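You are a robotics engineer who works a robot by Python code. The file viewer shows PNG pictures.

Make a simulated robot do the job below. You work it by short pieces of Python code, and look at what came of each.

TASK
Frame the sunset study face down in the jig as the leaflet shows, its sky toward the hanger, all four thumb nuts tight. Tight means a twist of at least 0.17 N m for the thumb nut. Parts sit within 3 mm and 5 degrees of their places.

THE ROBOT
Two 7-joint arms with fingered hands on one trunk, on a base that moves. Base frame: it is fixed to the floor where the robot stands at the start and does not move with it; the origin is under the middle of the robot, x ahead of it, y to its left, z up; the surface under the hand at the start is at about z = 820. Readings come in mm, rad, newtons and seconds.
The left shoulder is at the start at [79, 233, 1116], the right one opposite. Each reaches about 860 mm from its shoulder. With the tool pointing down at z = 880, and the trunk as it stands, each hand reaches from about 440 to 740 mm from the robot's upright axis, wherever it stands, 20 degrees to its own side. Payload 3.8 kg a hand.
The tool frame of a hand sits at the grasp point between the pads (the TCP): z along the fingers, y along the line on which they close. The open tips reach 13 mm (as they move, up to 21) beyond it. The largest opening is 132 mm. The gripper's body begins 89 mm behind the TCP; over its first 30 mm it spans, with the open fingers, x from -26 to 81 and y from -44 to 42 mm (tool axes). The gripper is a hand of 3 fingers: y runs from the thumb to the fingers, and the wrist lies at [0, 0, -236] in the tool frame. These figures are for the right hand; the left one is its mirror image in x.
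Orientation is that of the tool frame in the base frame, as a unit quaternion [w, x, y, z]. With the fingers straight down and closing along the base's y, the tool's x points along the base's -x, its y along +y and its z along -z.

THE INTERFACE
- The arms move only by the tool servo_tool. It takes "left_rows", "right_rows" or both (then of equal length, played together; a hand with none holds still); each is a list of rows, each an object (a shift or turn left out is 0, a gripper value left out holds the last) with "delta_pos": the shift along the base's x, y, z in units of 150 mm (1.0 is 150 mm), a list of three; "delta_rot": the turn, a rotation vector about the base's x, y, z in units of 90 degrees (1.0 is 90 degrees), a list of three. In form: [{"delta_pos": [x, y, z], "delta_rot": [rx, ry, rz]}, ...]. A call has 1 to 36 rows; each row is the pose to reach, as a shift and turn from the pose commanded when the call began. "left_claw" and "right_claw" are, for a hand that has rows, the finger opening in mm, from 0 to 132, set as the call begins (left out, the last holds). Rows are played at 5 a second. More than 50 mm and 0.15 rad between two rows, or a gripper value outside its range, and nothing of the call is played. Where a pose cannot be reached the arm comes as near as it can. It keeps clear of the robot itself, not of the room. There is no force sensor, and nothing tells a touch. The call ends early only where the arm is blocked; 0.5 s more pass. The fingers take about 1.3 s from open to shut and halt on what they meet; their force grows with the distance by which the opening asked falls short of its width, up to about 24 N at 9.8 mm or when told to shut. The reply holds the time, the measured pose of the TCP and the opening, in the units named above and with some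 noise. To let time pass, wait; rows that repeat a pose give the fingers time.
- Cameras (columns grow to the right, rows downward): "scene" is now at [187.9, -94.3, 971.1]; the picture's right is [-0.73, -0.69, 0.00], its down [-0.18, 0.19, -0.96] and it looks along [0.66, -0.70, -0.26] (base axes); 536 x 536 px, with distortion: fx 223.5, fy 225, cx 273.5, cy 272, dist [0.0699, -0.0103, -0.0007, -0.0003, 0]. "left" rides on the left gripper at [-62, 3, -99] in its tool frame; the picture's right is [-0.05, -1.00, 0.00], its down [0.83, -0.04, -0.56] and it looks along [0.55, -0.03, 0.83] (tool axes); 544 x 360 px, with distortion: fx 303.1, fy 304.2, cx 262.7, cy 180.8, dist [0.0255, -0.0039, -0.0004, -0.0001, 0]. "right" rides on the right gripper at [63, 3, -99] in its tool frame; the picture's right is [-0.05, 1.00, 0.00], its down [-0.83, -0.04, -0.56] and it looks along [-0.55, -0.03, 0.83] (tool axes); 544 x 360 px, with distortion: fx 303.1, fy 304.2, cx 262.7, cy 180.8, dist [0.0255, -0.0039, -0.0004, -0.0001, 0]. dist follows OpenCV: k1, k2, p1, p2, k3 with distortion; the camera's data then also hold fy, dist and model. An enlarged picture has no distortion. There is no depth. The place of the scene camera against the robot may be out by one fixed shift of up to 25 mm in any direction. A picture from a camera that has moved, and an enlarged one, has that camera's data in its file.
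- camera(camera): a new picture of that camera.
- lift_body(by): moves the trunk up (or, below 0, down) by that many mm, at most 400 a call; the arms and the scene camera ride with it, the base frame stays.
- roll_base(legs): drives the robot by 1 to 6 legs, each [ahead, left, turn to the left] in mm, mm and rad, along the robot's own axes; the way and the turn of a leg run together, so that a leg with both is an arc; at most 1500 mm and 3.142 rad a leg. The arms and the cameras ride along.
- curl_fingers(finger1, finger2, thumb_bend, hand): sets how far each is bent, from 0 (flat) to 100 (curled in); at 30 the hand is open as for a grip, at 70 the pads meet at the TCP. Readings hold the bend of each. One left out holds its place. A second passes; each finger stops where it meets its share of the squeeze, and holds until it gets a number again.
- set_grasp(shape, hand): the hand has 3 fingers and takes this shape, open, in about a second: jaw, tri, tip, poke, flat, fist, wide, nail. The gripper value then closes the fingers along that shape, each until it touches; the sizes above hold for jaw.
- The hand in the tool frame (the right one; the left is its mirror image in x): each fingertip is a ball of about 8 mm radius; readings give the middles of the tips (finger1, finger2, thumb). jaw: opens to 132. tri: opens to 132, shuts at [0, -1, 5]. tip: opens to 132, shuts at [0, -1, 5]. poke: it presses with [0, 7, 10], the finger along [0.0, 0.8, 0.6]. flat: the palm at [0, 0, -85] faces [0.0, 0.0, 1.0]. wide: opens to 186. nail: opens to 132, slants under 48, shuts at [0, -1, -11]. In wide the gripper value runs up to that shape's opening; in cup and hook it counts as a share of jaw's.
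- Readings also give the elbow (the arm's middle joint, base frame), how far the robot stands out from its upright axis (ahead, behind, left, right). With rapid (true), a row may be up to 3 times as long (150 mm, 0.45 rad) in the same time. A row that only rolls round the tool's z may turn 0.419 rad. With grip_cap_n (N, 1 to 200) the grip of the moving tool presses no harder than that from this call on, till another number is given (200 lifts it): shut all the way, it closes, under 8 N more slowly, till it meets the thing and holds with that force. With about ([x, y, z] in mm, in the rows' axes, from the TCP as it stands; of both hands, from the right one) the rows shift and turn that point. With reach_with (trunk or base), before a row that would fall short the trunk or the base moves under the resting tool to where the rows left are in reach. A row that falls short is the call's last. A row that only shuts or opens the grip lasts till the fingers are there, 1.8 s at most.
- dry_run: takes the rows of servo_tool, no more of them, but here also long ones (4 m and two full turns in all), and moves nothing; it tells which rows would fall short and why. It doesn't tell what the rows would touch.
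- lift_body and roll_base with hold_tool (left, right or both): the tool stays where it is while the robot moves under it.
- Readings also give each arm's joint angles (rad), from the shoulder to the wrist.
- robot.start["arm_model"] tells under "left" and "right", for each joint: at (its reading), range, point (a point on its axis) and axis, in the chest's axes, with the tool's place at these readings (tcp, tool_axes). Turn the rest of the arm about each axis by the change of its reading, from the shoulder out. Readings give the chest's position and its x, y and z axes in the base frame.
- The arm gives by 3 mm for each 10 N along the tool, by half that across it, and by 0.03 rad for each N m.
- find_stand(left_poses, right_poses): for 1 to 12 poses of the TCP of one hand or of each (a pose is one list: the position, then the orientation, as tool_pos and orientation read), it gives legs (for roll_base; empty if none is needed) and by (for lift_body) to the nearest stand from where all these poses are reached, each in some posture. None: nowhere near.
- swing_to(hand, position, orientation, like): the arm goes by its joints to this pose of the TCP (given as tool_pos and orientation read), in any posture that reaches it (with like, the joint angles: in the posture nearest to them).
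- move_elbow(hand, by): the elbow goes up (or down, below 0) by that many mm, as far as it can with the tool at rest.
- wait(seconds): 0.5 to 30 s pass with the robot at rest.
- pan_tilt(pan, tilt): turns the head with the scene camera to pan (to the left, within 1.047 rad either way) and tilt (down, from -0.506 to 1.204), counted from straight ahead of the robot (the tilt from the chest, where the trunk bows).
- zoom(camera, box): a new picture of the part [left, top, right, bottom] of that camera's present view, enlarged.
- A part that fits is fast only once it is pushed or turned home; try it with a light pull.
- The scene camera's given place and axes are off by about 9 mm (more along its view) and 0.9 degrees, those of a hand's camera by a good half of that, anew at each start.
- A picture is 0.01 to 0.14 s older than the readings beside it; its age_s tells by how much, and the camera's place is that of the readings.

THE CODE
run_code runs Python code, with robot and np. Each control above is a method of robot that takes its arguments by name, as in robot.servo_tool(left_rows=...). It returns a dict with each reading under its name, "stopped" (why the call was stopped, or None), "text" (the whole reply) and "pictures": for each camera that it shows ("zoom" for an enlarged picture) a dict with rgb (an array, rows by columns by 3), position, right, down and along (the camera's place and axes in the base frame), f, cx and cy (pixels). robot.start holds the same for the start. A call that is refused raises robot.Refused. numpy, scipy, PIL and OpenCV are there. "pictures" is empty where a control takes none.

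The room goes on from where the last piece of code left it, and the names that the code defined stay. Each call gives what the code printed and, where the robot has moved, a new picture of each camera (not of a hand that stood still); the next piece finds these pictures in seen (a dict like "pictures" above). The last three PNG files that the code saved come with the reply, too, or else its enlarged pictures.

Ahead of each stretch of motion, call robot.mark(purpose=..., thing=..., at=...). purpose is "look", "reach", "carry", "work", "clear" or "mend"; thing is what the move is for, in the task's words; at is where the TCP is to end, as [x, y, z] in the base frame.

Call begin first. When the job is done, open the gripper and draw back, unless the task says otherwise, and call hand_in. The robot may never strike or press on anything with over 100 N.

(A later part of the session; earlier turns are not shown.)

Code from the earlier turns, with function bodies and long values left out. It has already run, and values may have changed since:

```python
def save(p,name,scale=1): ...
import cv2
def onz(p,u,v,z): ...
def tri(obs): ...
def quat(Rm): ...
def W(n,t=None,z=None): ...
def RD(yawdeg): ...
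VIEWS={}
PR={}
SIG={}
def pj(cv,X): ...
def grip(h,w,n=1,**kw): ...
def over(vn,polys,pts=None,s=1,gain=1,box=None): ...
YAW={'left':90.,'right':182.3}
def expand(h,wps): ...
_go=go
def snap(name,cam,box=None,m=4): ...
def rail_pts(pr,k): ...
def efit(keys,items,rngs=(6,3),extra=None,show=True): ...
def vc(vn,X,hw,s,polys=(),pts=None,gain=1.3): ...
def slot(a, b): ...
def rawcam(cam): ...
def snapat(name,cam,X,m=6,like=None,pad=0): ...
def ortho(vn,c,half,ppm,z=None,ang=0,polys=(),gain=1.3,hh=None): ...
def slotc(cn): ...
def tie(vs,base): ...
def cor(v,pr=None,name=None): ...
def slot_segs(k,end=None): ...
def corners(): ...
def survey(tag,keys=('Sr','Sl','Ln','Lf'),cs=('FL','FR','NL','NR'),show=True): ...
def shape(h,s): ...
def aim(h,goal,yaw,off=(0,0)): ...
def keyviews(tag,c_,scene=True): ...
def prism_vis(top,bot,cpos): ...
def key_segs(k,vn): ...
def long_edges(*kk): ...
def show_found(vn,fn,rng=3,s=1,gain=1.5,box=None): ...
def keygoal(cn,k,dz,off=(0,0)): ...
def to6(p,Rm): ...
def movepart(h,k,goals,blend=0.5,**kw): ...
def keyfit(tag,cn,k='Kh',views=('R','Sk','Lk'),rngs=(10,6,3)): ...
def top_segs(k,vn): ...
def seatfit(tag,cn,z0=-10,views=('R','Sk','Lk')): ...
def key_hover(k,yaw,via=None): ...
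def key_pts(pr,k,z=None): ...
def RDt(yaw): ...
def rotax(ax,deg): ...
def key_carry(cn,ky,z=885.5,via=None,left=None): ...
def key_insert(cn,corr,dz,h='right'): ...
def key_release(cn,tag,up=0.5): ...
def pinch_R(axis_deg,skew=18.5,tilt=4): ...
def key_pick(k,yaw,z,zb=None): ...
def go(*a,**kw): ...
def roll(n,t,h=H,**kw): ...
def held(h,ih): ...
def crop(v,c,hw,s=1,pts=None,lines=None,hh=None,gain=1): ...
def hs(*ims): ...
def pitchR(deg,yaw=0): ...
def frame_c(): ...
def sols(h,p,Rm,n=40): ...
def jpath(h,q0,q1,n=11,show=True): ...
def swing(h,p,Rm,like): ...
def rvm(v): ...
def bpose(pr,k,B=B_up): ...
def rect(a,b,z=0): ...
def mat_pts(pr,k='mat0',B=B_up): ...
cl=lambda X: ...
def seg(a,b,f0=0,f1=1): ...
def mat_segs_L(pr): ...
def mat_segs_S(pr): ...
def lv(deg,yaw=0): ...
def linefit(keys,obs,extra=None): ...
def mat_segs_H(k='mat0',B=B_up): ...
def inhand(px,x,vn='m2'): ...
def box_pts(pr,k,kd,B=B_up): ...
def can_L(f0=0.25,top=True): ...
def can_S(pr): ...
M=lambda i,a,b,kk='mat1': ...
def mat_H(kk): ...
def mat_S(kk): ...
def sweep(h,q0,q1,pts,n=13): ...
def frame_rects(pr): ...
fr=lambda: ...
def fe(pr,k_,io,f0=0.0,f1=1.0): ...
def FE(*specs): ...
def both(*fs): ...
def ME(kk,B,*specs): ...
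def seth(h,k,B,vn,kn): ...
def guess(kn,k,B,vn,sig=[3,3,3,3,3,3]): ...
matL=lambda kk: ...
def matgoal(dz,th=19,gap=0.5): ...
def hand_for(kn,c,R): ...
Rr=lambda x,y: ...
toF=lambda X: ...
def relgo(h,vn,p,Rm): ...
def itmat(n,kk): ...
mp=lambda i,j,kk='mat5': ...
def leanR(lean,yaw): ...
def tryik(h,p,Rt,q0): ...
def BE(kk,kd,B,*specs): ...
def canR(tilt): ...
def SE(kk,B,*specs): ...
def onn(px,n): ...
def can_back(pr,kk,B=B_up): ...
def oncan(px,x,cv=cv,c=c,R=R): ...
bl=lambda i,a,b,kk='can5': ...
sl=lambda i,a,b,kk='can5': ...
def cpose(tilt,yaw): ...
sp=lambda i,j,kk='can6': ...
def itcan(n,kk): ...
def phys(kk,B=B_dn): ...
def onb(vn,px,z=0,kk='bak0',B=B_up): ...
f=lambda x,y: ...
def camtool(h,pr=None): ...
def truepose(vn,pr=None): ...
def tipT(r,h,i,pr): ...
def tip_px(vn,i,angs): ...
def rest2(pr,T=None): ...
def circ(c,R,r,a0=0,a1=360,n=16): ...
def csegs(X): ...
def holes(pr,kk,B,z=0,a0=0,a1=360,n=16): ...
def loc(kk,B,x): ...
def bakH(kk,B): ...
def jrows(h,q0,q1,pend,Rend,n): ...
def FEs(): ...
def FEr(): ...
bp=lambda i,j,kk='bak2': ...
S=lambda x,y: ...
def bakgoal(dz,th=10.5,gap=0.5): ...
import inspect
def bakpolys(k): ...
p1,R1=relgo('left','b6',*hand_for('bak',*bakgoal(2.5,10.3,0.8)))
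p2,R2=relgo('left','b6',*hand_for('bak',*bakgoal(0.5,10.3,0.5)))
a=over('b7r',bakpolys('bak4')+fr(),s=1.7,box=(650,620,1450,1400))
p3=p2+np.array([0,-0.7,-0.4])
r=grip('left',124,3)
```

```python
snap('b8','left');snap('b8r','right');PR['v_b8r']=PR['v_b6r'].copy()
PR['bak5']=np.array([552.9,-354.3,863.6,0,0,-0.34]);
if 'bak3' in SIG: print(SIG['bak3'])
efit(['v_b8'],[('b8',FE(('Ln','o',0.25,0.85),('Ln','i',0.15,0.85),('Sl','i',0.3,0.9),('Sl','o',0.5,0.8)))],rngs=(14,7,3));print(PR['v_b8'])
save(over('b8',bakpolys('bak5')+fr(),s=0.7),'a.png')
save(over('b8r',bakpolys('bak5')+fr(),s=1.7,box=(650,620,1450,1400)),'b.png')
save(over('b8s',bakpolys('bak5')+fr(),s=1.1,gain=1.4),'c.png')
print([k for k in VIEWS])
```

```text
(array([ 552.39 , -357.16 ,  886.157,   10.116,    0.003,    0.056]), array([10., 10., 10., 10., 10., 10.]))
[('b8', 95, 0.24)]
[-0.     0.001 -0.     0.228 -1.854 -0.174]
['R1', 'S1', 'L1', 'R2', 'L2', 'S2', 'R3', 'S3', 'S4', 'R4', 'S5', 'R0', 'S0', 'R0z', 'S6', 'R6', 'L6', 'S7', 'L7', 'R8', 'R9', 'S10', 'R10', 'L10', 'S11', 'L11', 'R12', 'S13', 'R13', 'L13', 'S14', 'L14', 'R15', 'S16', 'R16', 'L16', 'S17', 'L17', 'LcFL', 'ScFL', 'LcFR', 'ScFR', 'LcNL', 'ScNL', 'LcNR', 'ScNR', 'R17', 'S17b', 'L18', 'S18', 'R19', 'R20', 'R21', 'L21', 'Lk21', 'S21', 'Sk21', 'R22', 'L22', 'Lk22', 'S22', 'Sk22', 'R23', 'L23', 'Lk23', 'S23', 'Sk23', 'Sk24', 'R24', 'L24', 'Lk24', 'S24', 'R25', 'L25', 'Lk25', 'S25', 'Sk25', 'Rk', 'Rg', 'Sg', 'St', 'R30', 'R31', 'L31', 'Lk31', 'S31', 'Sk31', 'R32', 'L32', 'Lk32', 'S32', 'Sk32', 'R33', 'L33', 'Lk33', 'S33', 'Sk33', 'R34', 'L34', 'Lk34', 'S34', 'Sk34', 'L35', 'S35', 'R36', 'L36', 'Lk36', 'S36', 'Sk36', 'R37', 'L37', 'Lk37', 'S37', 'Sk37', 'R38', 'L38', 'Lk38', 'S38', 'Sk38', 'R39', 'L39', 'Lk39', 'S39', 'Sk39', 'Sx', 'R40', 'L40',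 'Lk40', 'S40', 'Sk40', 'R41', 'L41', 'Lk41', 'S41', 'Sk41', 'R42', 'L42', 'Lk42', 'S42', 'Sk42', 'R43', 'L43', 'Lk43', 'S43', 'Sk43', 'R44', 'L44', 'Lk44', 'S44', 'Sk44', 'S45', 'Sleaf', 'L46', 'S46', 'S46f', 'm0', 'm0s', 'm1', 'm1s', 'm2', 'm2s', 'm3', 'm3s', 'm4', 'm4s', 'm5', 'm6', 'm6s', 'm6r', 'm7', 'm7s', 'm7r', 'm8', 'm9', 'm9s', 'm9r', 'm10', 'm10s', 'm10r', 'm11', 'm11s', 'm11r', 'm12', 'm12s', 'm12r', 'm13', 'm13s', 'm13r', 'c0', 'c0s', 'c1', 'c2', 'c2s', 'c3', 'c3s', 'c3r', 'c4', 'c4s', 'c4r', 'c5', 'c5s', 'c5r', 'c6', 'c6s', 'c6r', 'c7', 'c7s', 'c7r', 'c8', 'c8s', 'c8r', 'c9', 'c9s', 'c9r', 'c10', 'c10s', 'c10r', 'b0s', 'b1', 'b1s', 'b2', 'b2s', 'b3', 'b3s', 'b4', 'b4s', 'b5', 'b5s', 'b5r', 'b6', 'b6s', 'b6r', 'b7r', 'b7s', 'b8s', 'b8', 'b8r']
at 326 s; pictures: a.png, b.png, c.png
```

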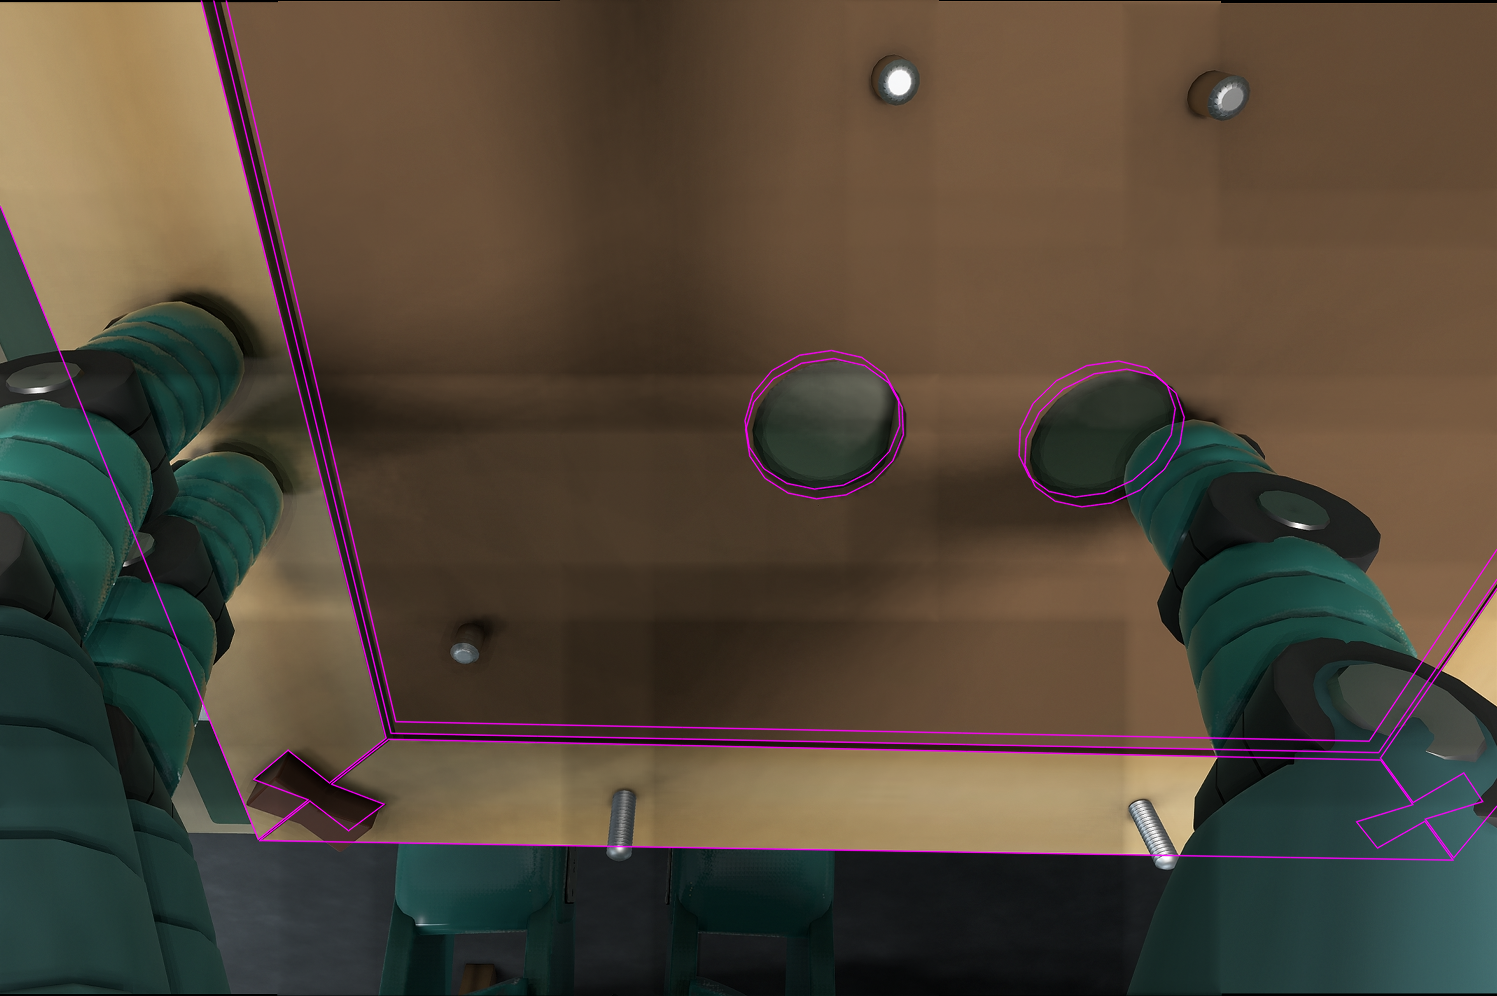

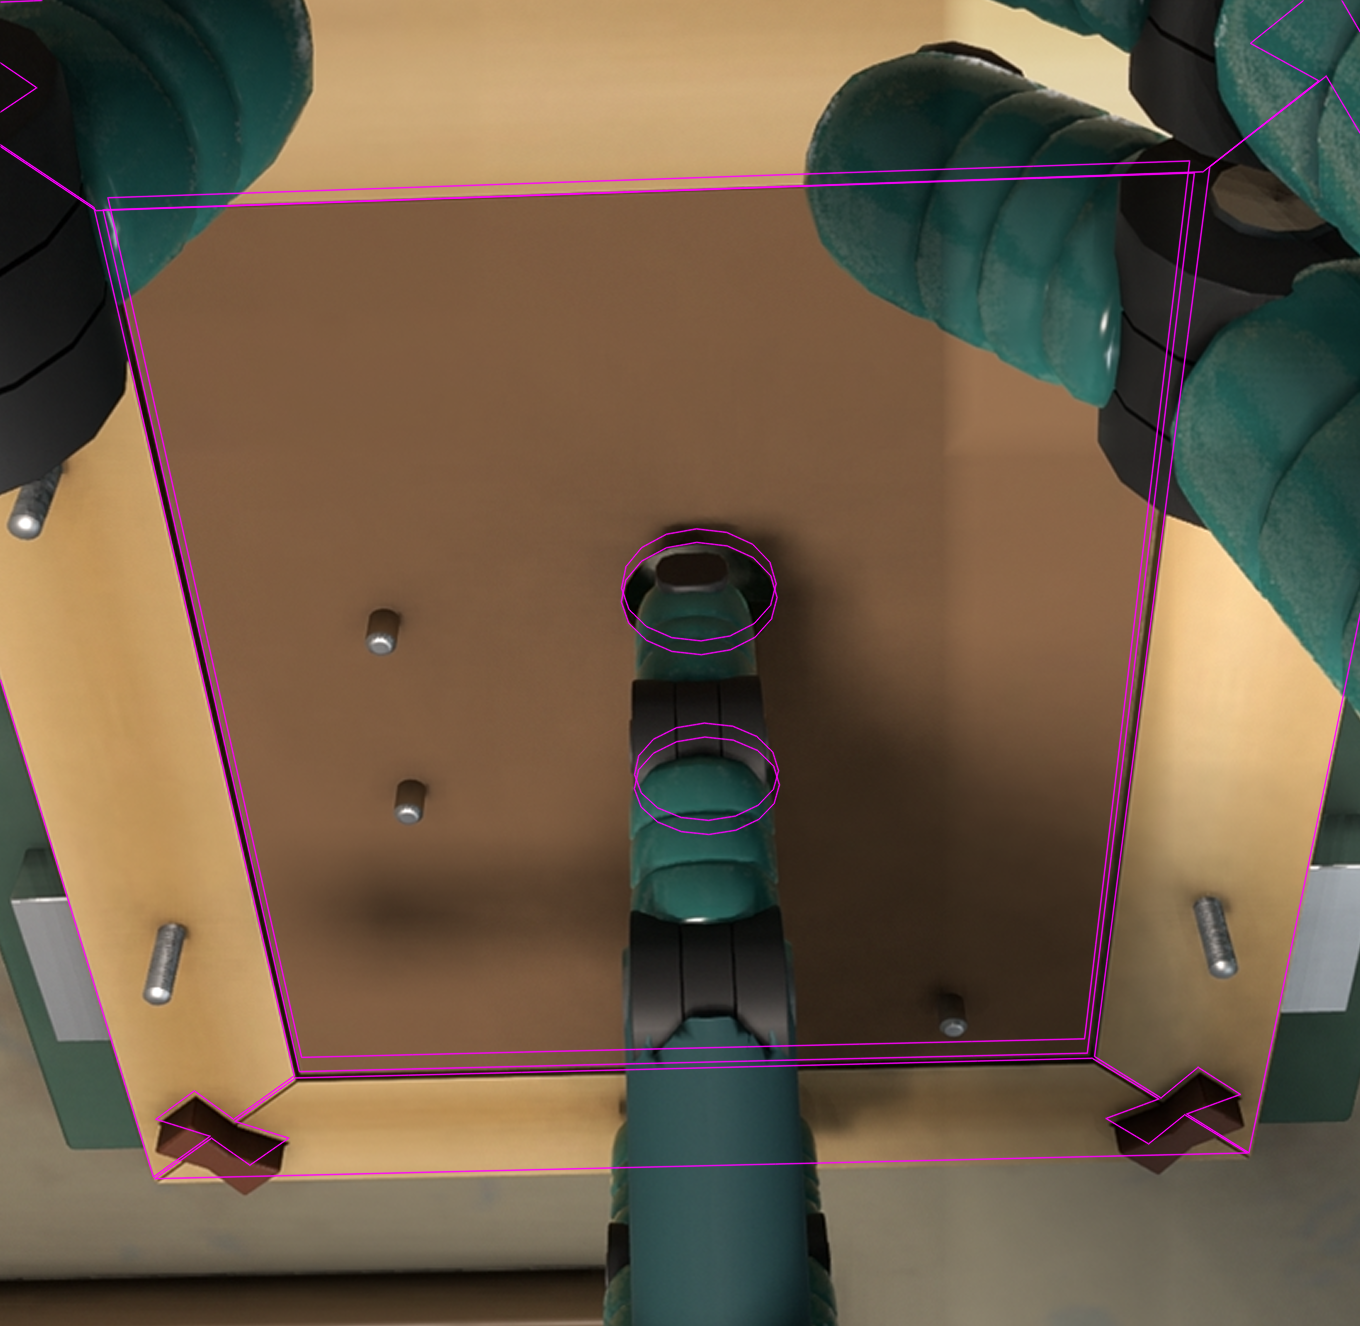

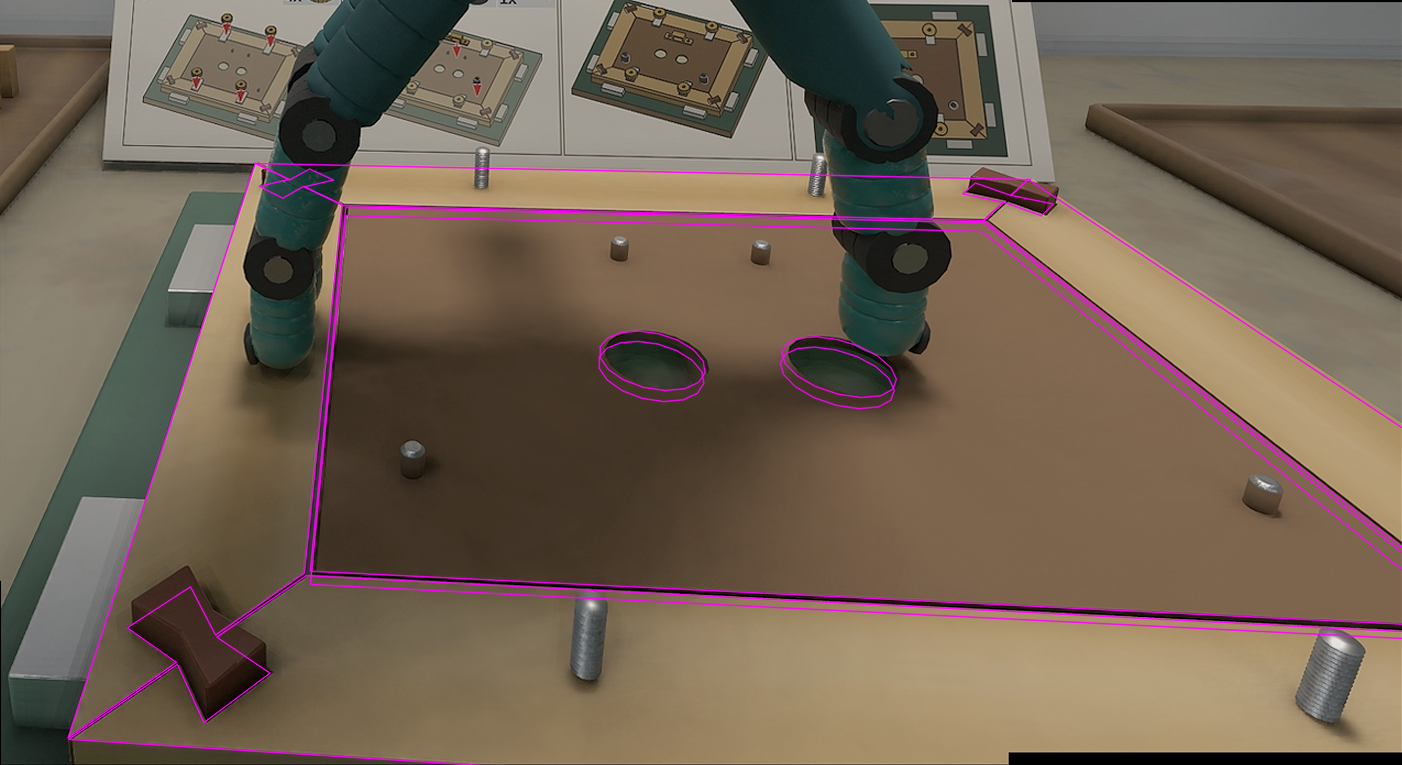

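```python
def A8(u,v): return (cor('b8'),u/0.7,v/0.7)
def R8(u,v): return (cor('b8r'),650+u/1.7,620+v/1.7)
def S8(u,v): return (cor('b8s'),u/1.1,v/1.1)
print('NL',tri([A8(619,849),R8(1223,965),S8(591,603)]))
print('NR',tri([A8(1164,857),S8(1339,645)]))
print('FL',tri([R8(157,990),S8(482,154)]))
print('FR',tri([R8(25,521),S8(819,160)]))
print('hl',tri([A8(899,81),R8(408,815),S8(620,240)]))
print('hr',tri([A8(1231,98),R8(381,646),S8(762,244)]))
print('bl',tri([A8(464,653),R8(953,1027),S8(413,446)]))
print(rail_pts(PR,'Ln')[12:14],rail_pts(PR,'Lf')[12:14])
print(onz(*A8(624,796),863.9),onz(*A8(1140,806),863.9),onz(*S8(586,672),863.9),onz(*S8(1320,708),863.9),onz(*R8(173,932),863.9),onz(*R8(1210,906),863.9))
v=VIEWS['Sleaf'];print(v['rgb'].shape)
save(v['rgb'],'a.png',min(1,1500/v['rgb'].shape[1]))
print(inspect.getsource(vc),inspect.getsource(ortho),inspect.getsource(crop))
```

```text
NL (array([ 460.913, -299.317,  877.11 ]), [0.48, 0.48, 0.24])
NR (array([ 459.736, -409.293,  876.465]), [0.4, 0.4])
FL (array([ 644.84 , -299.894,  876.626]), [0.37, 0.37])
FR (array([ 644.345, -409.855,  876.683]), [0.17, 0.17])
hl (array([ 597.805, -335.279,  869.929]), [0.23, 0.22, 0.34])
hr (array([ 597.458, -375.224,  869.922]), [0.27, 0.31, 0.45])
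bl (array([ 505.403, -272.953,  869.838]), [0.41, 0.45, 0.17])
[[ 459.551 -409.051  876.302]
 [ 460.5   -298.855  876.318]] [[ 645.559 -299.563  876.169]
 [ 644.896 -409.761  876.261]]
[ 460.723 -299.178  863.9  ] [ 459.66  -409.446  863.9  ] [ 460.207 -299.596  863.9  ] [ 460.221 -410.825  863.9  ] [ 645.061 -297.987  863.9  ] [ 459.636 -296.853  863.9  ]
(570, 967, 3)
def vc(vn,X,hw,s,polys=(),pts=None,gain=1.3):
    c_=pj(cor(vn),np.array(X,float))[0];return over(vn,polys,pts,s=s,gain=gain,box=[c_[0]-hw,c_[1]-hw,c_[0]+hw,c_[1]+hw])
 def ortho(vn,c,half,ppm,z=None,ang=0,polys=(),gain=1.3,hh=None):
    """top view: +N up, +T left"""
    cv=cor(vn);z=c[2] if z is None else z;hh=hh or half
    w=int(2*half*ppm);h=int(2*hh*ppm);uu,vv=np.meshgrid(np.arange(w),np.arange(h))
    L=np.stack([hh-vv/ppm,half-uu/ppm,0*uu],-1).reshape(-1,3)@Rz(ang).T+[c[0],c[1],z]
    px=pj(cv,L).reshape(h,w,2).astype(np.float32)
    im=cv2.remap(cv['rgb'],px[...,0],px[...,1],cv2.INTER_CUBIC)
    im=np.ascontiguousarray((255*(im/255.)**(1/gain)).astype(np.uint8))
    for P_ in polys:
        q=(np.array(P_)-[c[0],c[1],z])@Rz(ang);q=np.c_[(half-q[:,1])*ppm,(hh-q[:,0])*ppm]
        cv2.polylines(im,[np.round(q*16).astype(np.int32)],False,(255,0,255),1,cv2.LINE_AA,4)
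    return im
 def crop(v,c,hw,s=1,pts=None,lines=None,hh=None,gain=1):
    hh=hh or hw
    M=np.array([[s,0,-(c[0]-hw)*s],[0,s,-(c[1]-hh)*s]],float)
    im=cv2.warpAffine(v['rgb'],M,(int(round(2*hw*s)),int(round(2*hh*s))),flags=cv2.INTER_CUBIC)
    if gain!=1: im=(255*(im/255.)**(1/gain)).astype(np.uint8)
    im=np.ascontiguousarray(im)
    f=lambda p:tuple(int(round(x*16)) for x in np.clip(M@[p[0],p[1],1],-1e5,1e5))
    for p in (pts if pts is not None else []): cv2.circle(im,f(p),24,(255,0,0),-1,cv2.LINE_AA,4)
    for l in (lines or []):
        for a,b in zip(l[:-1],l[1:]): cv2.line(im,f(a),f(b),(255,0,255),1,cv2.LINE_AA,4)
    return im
at 326 s; pictures: a.png
```

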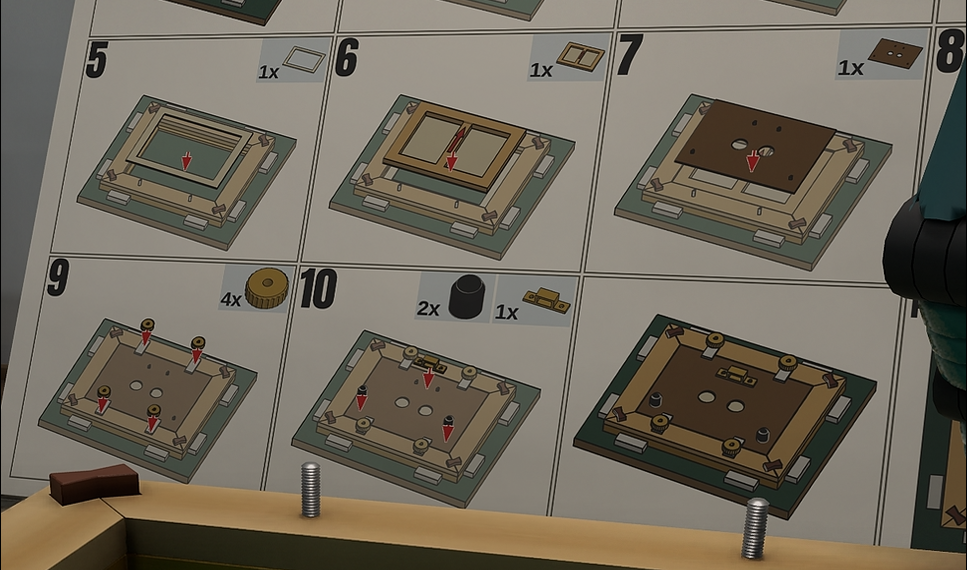

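```python
for vn in ['b1','b2','b3','c0','m0','c1']:
    cv=cor(vn);print(vn,cv['position'],cv['along'],VIEWS[vn]['rgb'].shape)
ims=[ortho(vn,(740,50,828),170,2.2,hh=210) for vn in ['b1','c0']]
save(hs(*ims),'a.png')
ims=[ortho(vn,(740,50,828),170,2.2,hh=210) for vn in ['b3','m0']]
save(hs(*ims),'b.png')
```

```text
b1 [752.306  89.304 964.83 ] [ 0.83  -0.038 -0.556] (1424, 2139, 3)
b2 [793.704  87.242 960.541] [ 0.818 -0.038 -0.574] (1424, 2139, 3)
b3 [793.69   87.562 996.227] [ 0.818 -0.034 -0.574] (1423, 2139, 3)
c0 [ 798.1    105.049 1093.249] [ 0.212 -0.555 -0.804] (1423, 2139, 3)
m0 [541.926  40.923 987.563] [ 0.83  -0.032 -0.556] (1423, 2139, 3)
c1 [ 803.924  104.833 1063.864] [ 0.212 -0.554 -0.805] (1423, 2138, 3)
at 326 s; pictures: a.png, b.png
```

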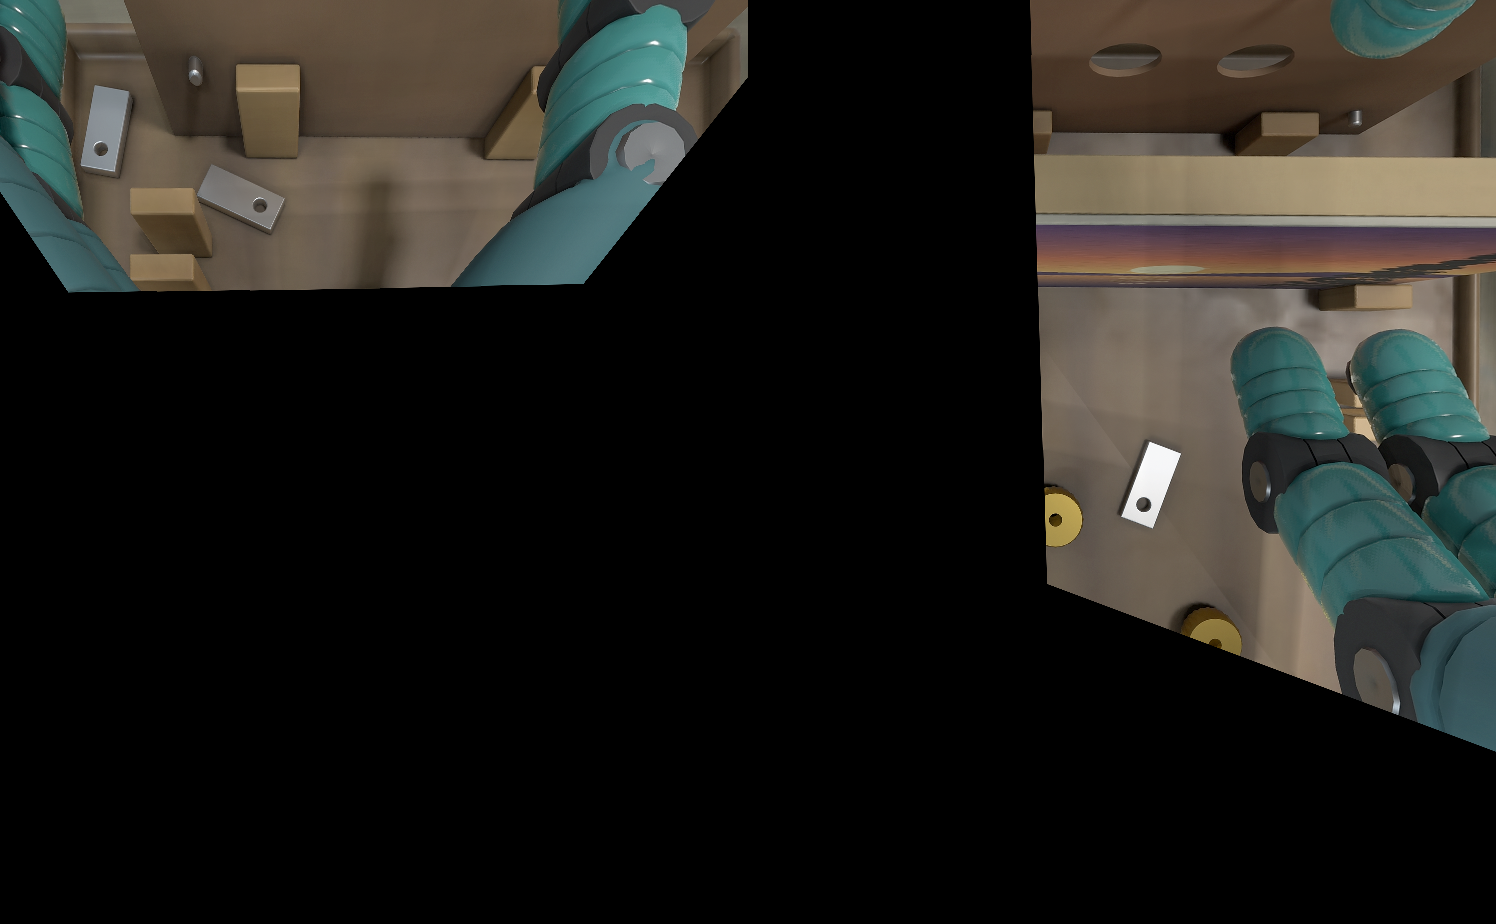

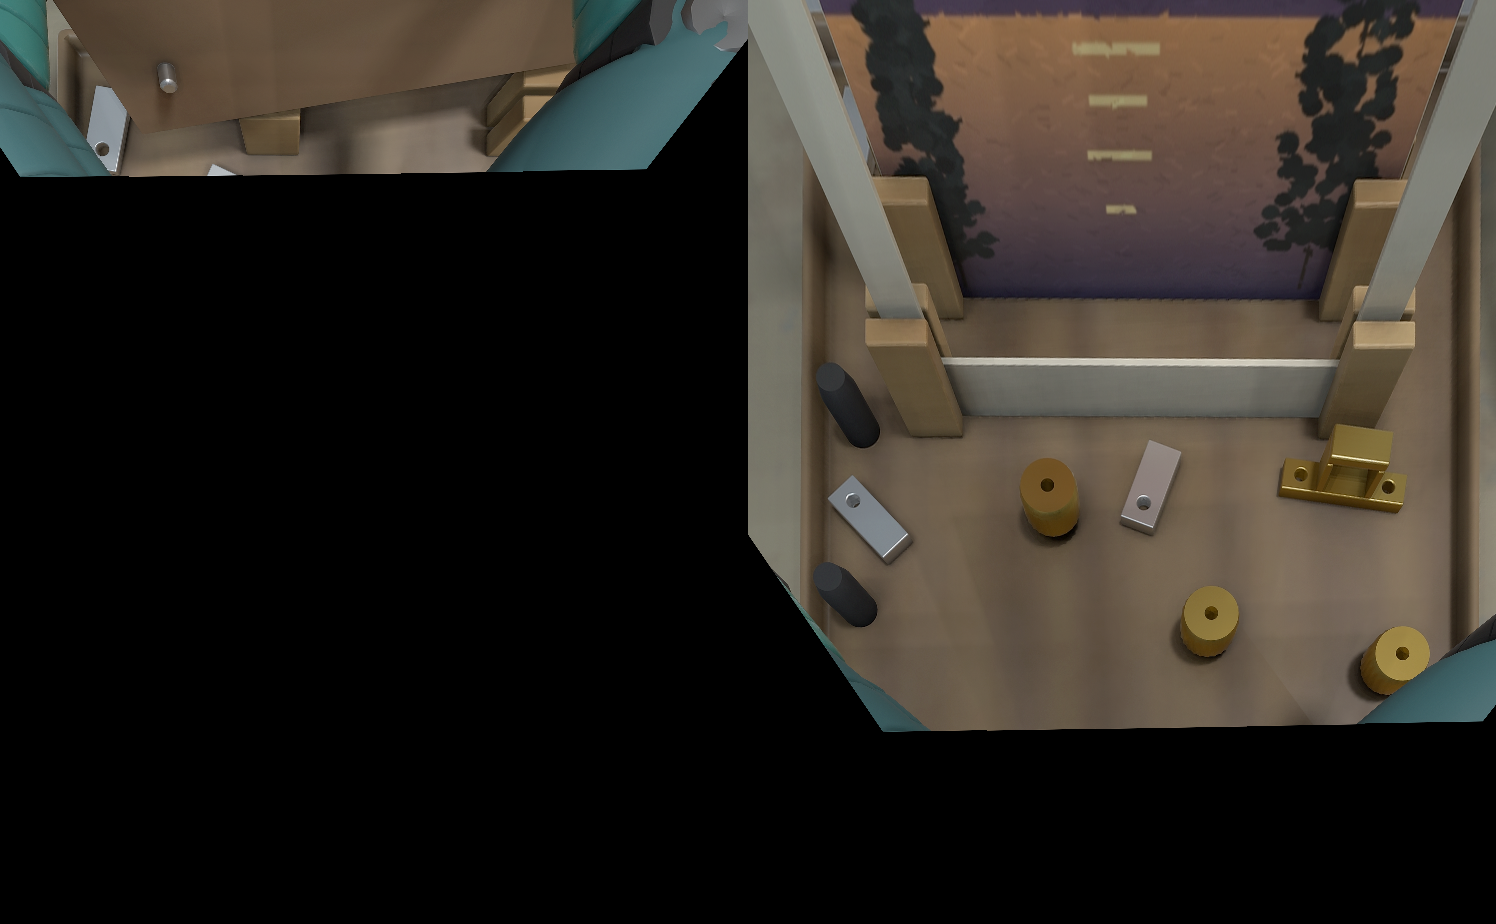

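```python
a=ortho('b1',(875,140,828.5),55,7,hh=50)
b=ortho('m0',(715,150,828.5),55,7,hh=50)
save(hs(a,b),'a.png')
a=ortho('c0',(730,38,828.5),30,12,hh=30);b=ortho('m0',(730,38,828.5),30,12,hh=30)
save(hs(a,b),'b.png')
save(hs(vc('m0',(730,38,828),110,3.3),vc('b1',(860,110,828),150,2.5)),'c.png')
```

```text
at 326 s; pictures: a.png, b.png, c.png
```

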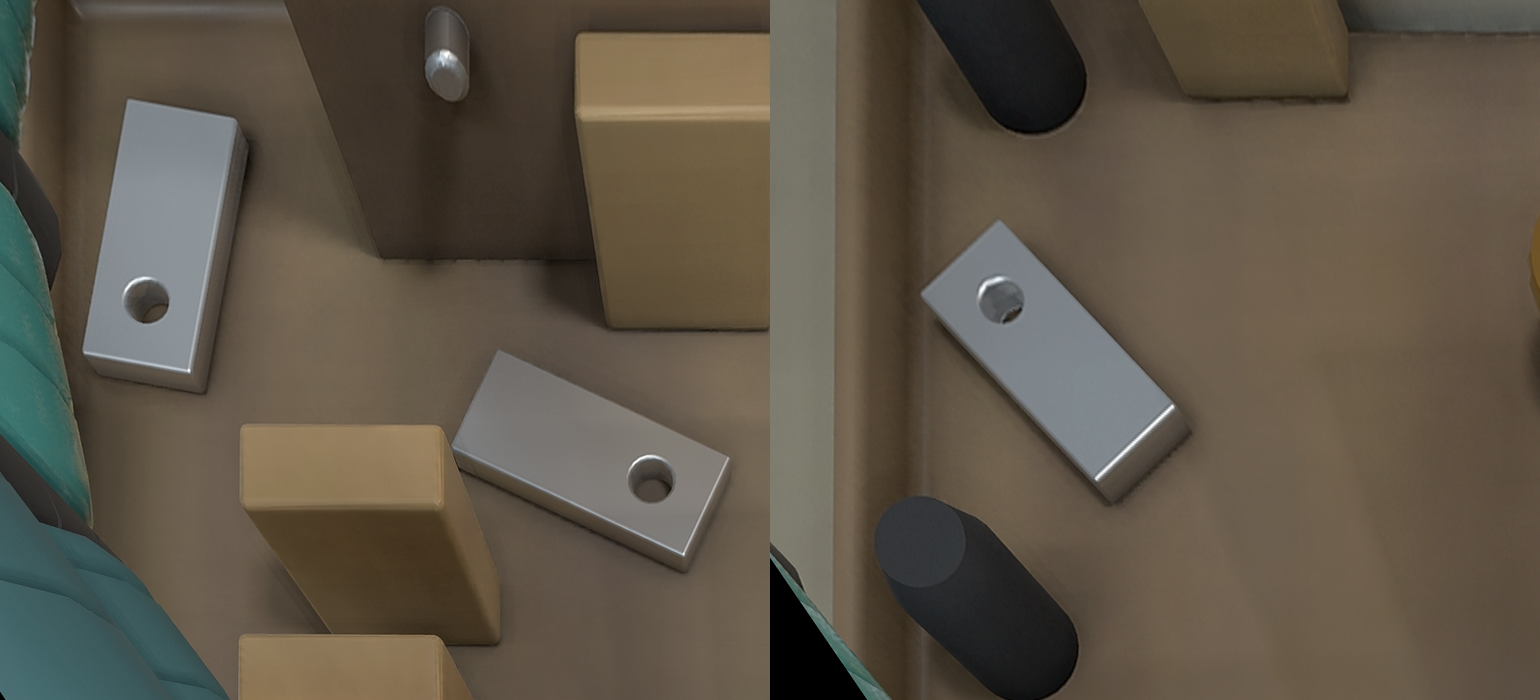

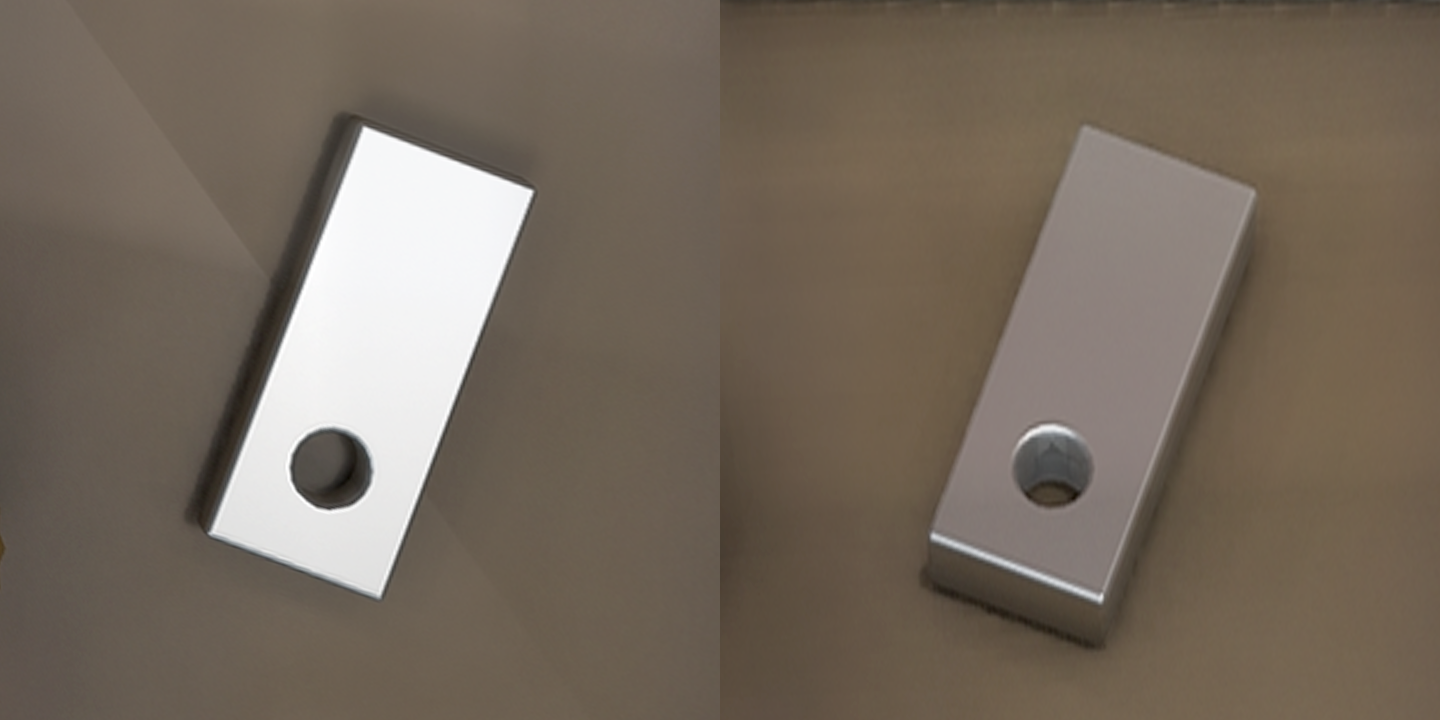

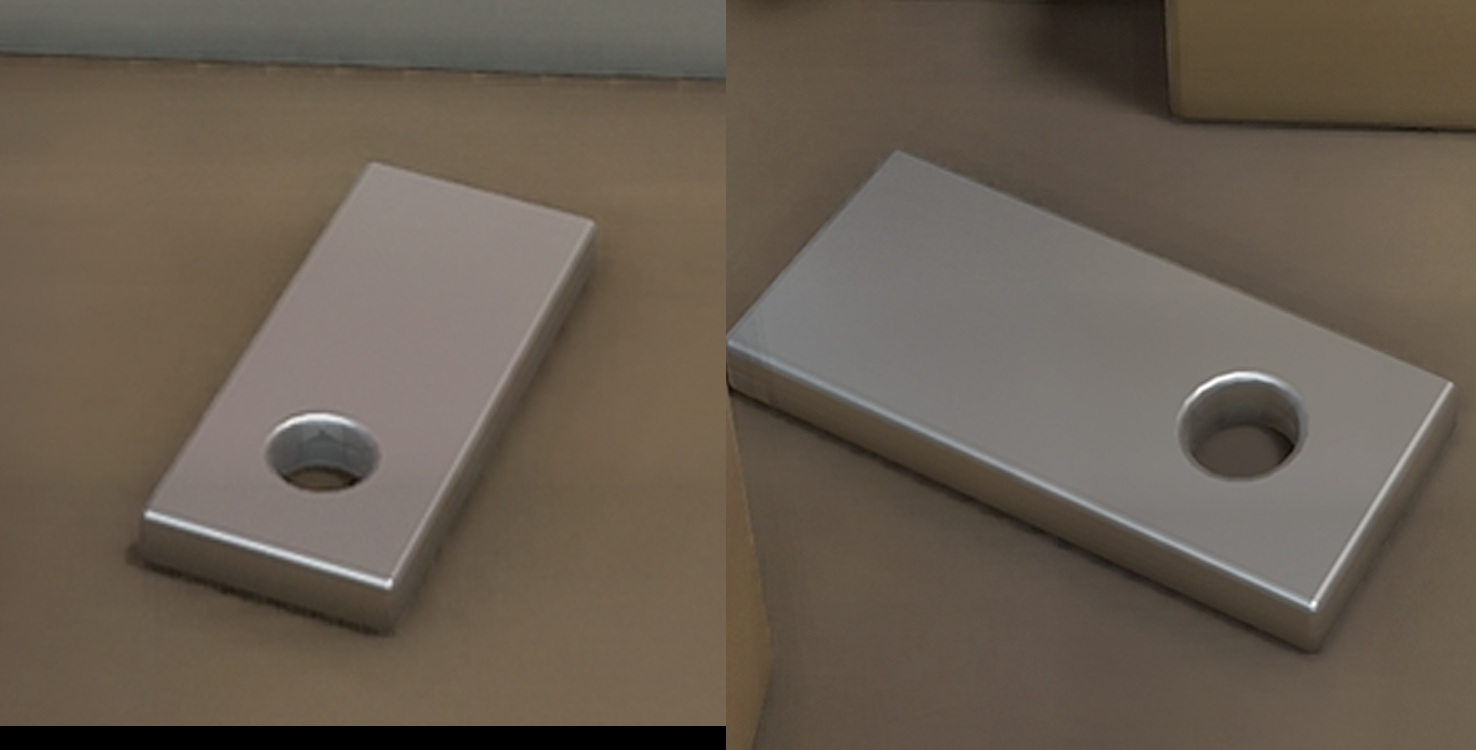

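```python
TAB={'T1':(721.0,40.4,-20.4),'T2':(722.3,172.1,-136.7),'T3':(856.7,102,64.7),'T4':(882.3,174.1,-9.6)}
def tabc(k):
    n,t,a=TAB[k];return np.array([n+9.5*np.cos(np.radians(a)),t+9.5*np.sin(np.radians(a))])
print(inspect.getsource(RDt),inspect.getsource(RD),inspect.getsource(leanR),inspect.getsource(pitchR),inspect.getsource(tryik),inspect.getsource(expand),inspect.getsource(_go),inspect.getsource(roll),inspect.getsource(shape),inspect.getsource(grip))
for k_,yaw in (('T3',64.7),('T3',64.7-180),('T4',-9.6),('T4',170)):
    c_=tabc(k_)
    pose=[float(x) for x in W(c_[0],c_[1],836)]+[float(x) for x in quat(RD(yaw))]
    r=robot.find_stand(left_poses=[pose]);print(k_,yaw,r['text'][:400])
```

```text
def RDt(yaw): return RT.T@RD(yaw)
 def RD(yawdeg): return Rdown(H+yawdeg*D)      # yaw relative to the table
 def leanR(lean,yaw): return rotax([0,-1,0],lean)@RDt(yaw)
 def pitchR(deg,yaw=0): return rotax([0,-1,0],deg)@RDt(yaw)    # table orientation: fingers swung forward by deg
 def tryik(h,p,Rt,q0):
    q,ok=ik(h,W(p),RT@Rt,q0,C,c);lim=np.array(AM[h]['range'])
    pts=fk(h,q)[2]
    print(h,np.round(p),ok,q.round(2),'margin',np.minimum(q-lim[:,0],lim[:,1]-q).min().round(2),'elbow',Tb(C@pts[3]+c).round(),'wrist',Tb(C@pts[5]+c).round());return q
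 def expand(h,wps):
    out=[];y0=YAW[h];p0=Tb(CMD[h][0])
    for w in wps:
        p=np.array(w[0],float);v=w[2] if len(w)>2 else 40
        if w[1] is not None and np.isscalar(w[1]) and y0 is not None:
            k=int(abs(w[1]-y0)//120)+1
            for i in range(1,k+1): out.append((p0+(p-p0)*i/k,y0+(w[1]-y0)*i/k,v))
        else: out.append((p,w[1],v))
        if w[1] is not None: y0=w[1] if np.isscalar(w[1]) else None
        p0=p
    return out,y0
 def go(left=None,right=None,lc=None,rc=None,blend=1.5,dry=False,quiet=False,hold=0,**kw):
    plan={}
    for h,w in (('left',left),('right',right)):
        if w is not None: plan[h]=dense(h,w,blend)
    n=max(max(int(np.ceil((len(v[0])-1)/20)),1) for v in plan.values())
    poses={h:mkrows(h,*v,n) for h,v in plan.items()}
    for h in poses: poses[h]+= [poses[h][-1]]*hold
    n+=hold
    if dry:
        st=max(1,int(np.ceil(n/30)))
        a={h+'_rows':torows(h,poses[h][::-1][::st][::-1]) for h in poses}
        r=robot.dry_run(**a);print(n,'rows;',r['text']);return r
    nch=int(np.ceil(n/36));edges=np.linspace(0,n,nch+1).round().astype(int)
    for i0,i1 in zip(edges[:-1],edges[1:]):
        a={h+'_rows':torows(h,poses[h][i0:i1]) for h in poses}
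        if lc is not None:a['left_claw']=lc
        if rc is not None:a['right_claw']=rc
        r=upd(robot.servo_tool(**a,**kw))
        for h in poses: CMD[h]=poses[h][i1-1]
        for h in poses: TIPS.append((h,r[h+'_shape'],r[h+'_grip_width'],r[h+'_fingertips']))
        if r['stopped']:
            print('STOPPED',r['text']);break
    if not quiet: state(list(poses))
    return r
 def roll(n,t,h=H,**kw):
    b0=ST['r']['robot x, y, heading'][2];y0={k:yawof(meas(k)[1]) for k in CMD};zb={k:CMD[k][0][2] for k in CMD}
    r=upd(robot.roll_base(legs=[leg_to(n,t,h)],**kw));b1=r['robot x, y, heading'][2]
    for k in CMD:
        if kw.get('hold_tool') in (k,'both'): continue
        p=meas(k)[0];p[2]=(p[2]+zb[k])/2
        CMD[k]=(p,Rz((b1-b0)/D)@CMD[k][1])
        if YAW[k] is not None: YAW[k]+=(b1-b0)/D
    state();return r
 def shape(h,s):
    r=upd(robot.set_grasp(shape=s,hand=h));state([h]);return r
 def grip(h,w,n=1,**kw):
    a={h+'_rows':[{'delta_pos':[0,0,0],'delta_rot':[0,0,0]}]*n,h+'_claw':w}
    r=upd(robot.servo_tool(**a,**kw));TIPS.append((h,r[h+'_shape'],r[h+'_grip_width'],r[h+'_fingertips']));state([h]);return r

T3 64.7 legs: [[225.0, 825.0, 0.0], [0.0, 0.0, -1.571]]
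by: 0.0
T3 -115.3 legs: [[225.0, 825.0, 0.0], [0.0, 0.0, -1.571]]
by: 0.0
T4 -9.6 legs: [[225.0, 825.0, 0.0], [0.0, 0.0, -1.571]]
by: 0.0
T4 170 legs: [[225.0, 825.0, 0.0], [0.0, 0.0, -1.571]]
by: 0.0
at 326 s; pictures: scene
```

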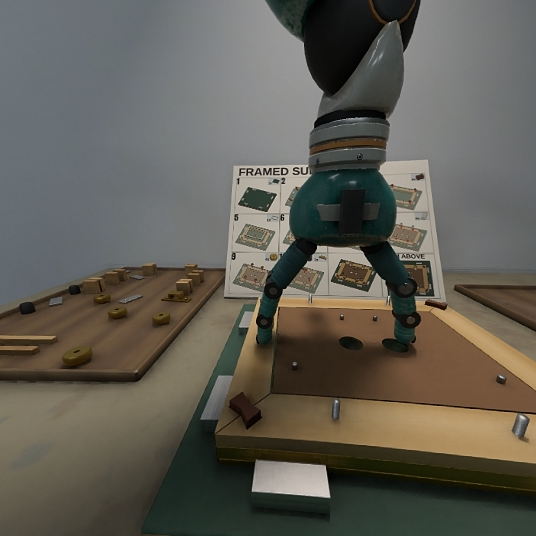

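```python
STUD={'NL':np.array([460.7,-299.2]),'NR':np.array([459.7,-409.3]),'FL':np.array([645.0,-299.8]),'FR':np.array([644.5,-409.8])}
robot.mark(purpose='clear',thing='backing',at=[float(x) for x in W(550,-300,925)])
r=go(left=[((549.3,-311,905),0,14),((552,-296,925),0,25)],quiet=True)
robot.mark(purpose='reach',thing='tab',at=[float(x) for x in W(*tabc('T1'),836)])
shape('left','nail')
r=go(left=[((575,-250,935),0,20)],lc=26,hold=2)
v=snapat('n0s','scene',[(575,-250,960)],m=6,pad=45);PR['v_n0s']=PR['v_b6s'].copy()
print(v['rgb'].shape);save(over('n0s',[],s=1.4,gain=1.6),'a.png')
```

```text
left pos [ 551.425 -296.93   925.5  ] yaw 0.13 z-axis [  -0.1   -0.4 -100. ] err [-0.575 -0.93   0.5  ] [-0.247  0.066  0.133] grip 130.8 nail 
   tips [[-11.9, 73.8, 4.9], [12.0, 73.9, 5.5], [0.3, -74.9, 4.6]] q [2.587, 0.504, -2.147, 1.67, -0.792, 0.913, -0.384] elbow [ 437.  -76. 1327.]
t 327.9 base [ 104.818 -266.002] head -0.003 chest z 1121.7 stopped None
left pos [ 573.493 -250.778  934.3  ] yaw 0.13 z-axis [  -0.1   -0.4 -100. ] err [-1.507 -0.778 -0.7  ] [-0.247  0.066  0.133] grip 28.1 nail 
   tips [[-12.1, 22.2, -11.0], [11.6, 21.6, -9.9], [-0.1, -28.4, -12.3]] q [2.571, 0.627, -2.175, 1.691, -0.826, 0.944, -0.468] elbow [ 440.  -31. 1328.]
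t 329.8 base [ 104.818 -266.002] head -0.003 chest z 1121.7 stopped None
(534, 539, 3)
at 330 s; pictures: scene, left, a.png
```

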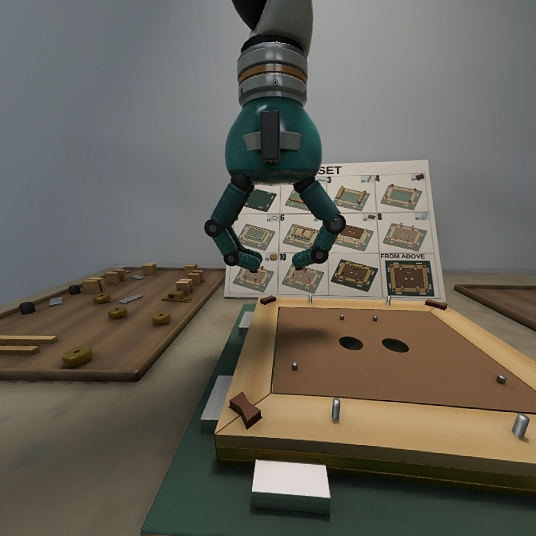

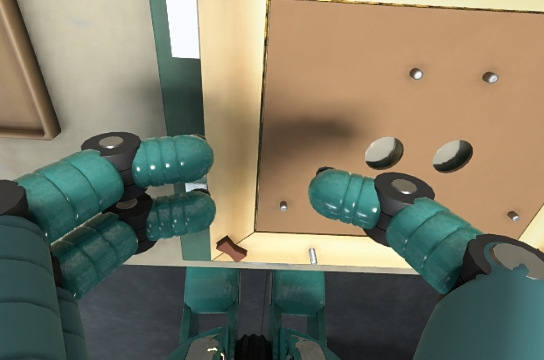

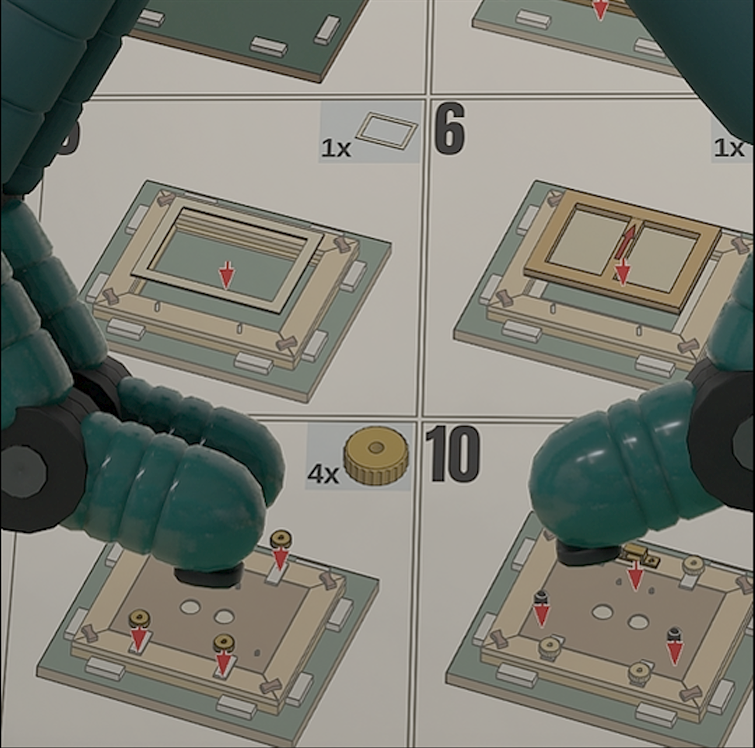

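```python
v=snap('n1s','scene',box=(190,190,370,290),m=6);PR['v_n1s']=PR['v_b6s'].copy()
def side(vn,p,Rt,x,ppm=7,y0=-90,y1=90,z0=-70,z1=15,gain=1.6):
    cv=cor(vn);w=int((y1-y0)*ppm);h=int((z1-z0)*ppm);uu,vv=np.meshgrid(np.arange(w),np.arange(h))
    L=np.stack([0*uu+x,y1-uu/ppm,z0+vv/ppm],-1).reshape(-1,3)@Rt.T+p
    px=pj(cv,L).reshape(h,w,2).astype(np.float32);im=cv2.remap(cv['rgb'],px[...,0],px[...,1],cv2.INTER_CUBIC)
    im=np.ascontiguousarray((255*(im/255.)**(1/gain)).astype(np.uint8))
    for y in range(y0,y1+1,10):cv2.line(im,(int((y1-y)*ppm),0),(int((y1-y)*ppm),h),(255,255,0) if y else (255,0,0),1)
    for z in range(z0,z1+1,10):cv2.line(im,(0,int((z-z0)*ppm)),(w,int((z-z0)*ppm)),(255,255,0) if z else (255,0,0),1)
    return im
snap('n1','left')
efit(['v_n1'],[('n1',FE(('Ln','o',0.3,0.9),('Ln','i',0.4,0.9),('Sl','i',0.05,0.95),('Sl','o',0.05,0.3),('Lf','i',0.05,0.95)))],rngs=(14,7,3));print(PR['v_n1'])
pt,Rt=truepose('n1');print(pt,Rt)
save(np.vstack([side('n1s',pt,Rt,12),side('n1s',pt,Rt,0)]),'a.png')
v=snap('leaf2','scene',box=(355,205,445,298),m=6);save(over('leaf2',[],s=2,gain=1.4),'b.png')
save(over('n1',fr(),s=0.7),'c.png')
```

```text
[('n1', 107, 0.23)]
[ 0.     0.002  0.     0.58  -1.468 -1.414]
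[ 574.615 -250.311  934.289] [[-1.    -0.005 -0.   ]
 [-0.005  1.    -0.003]
 [ 0.    -0.003 -1.   ]]
at 330 s; pictures: a.png, b.png, c.png
```

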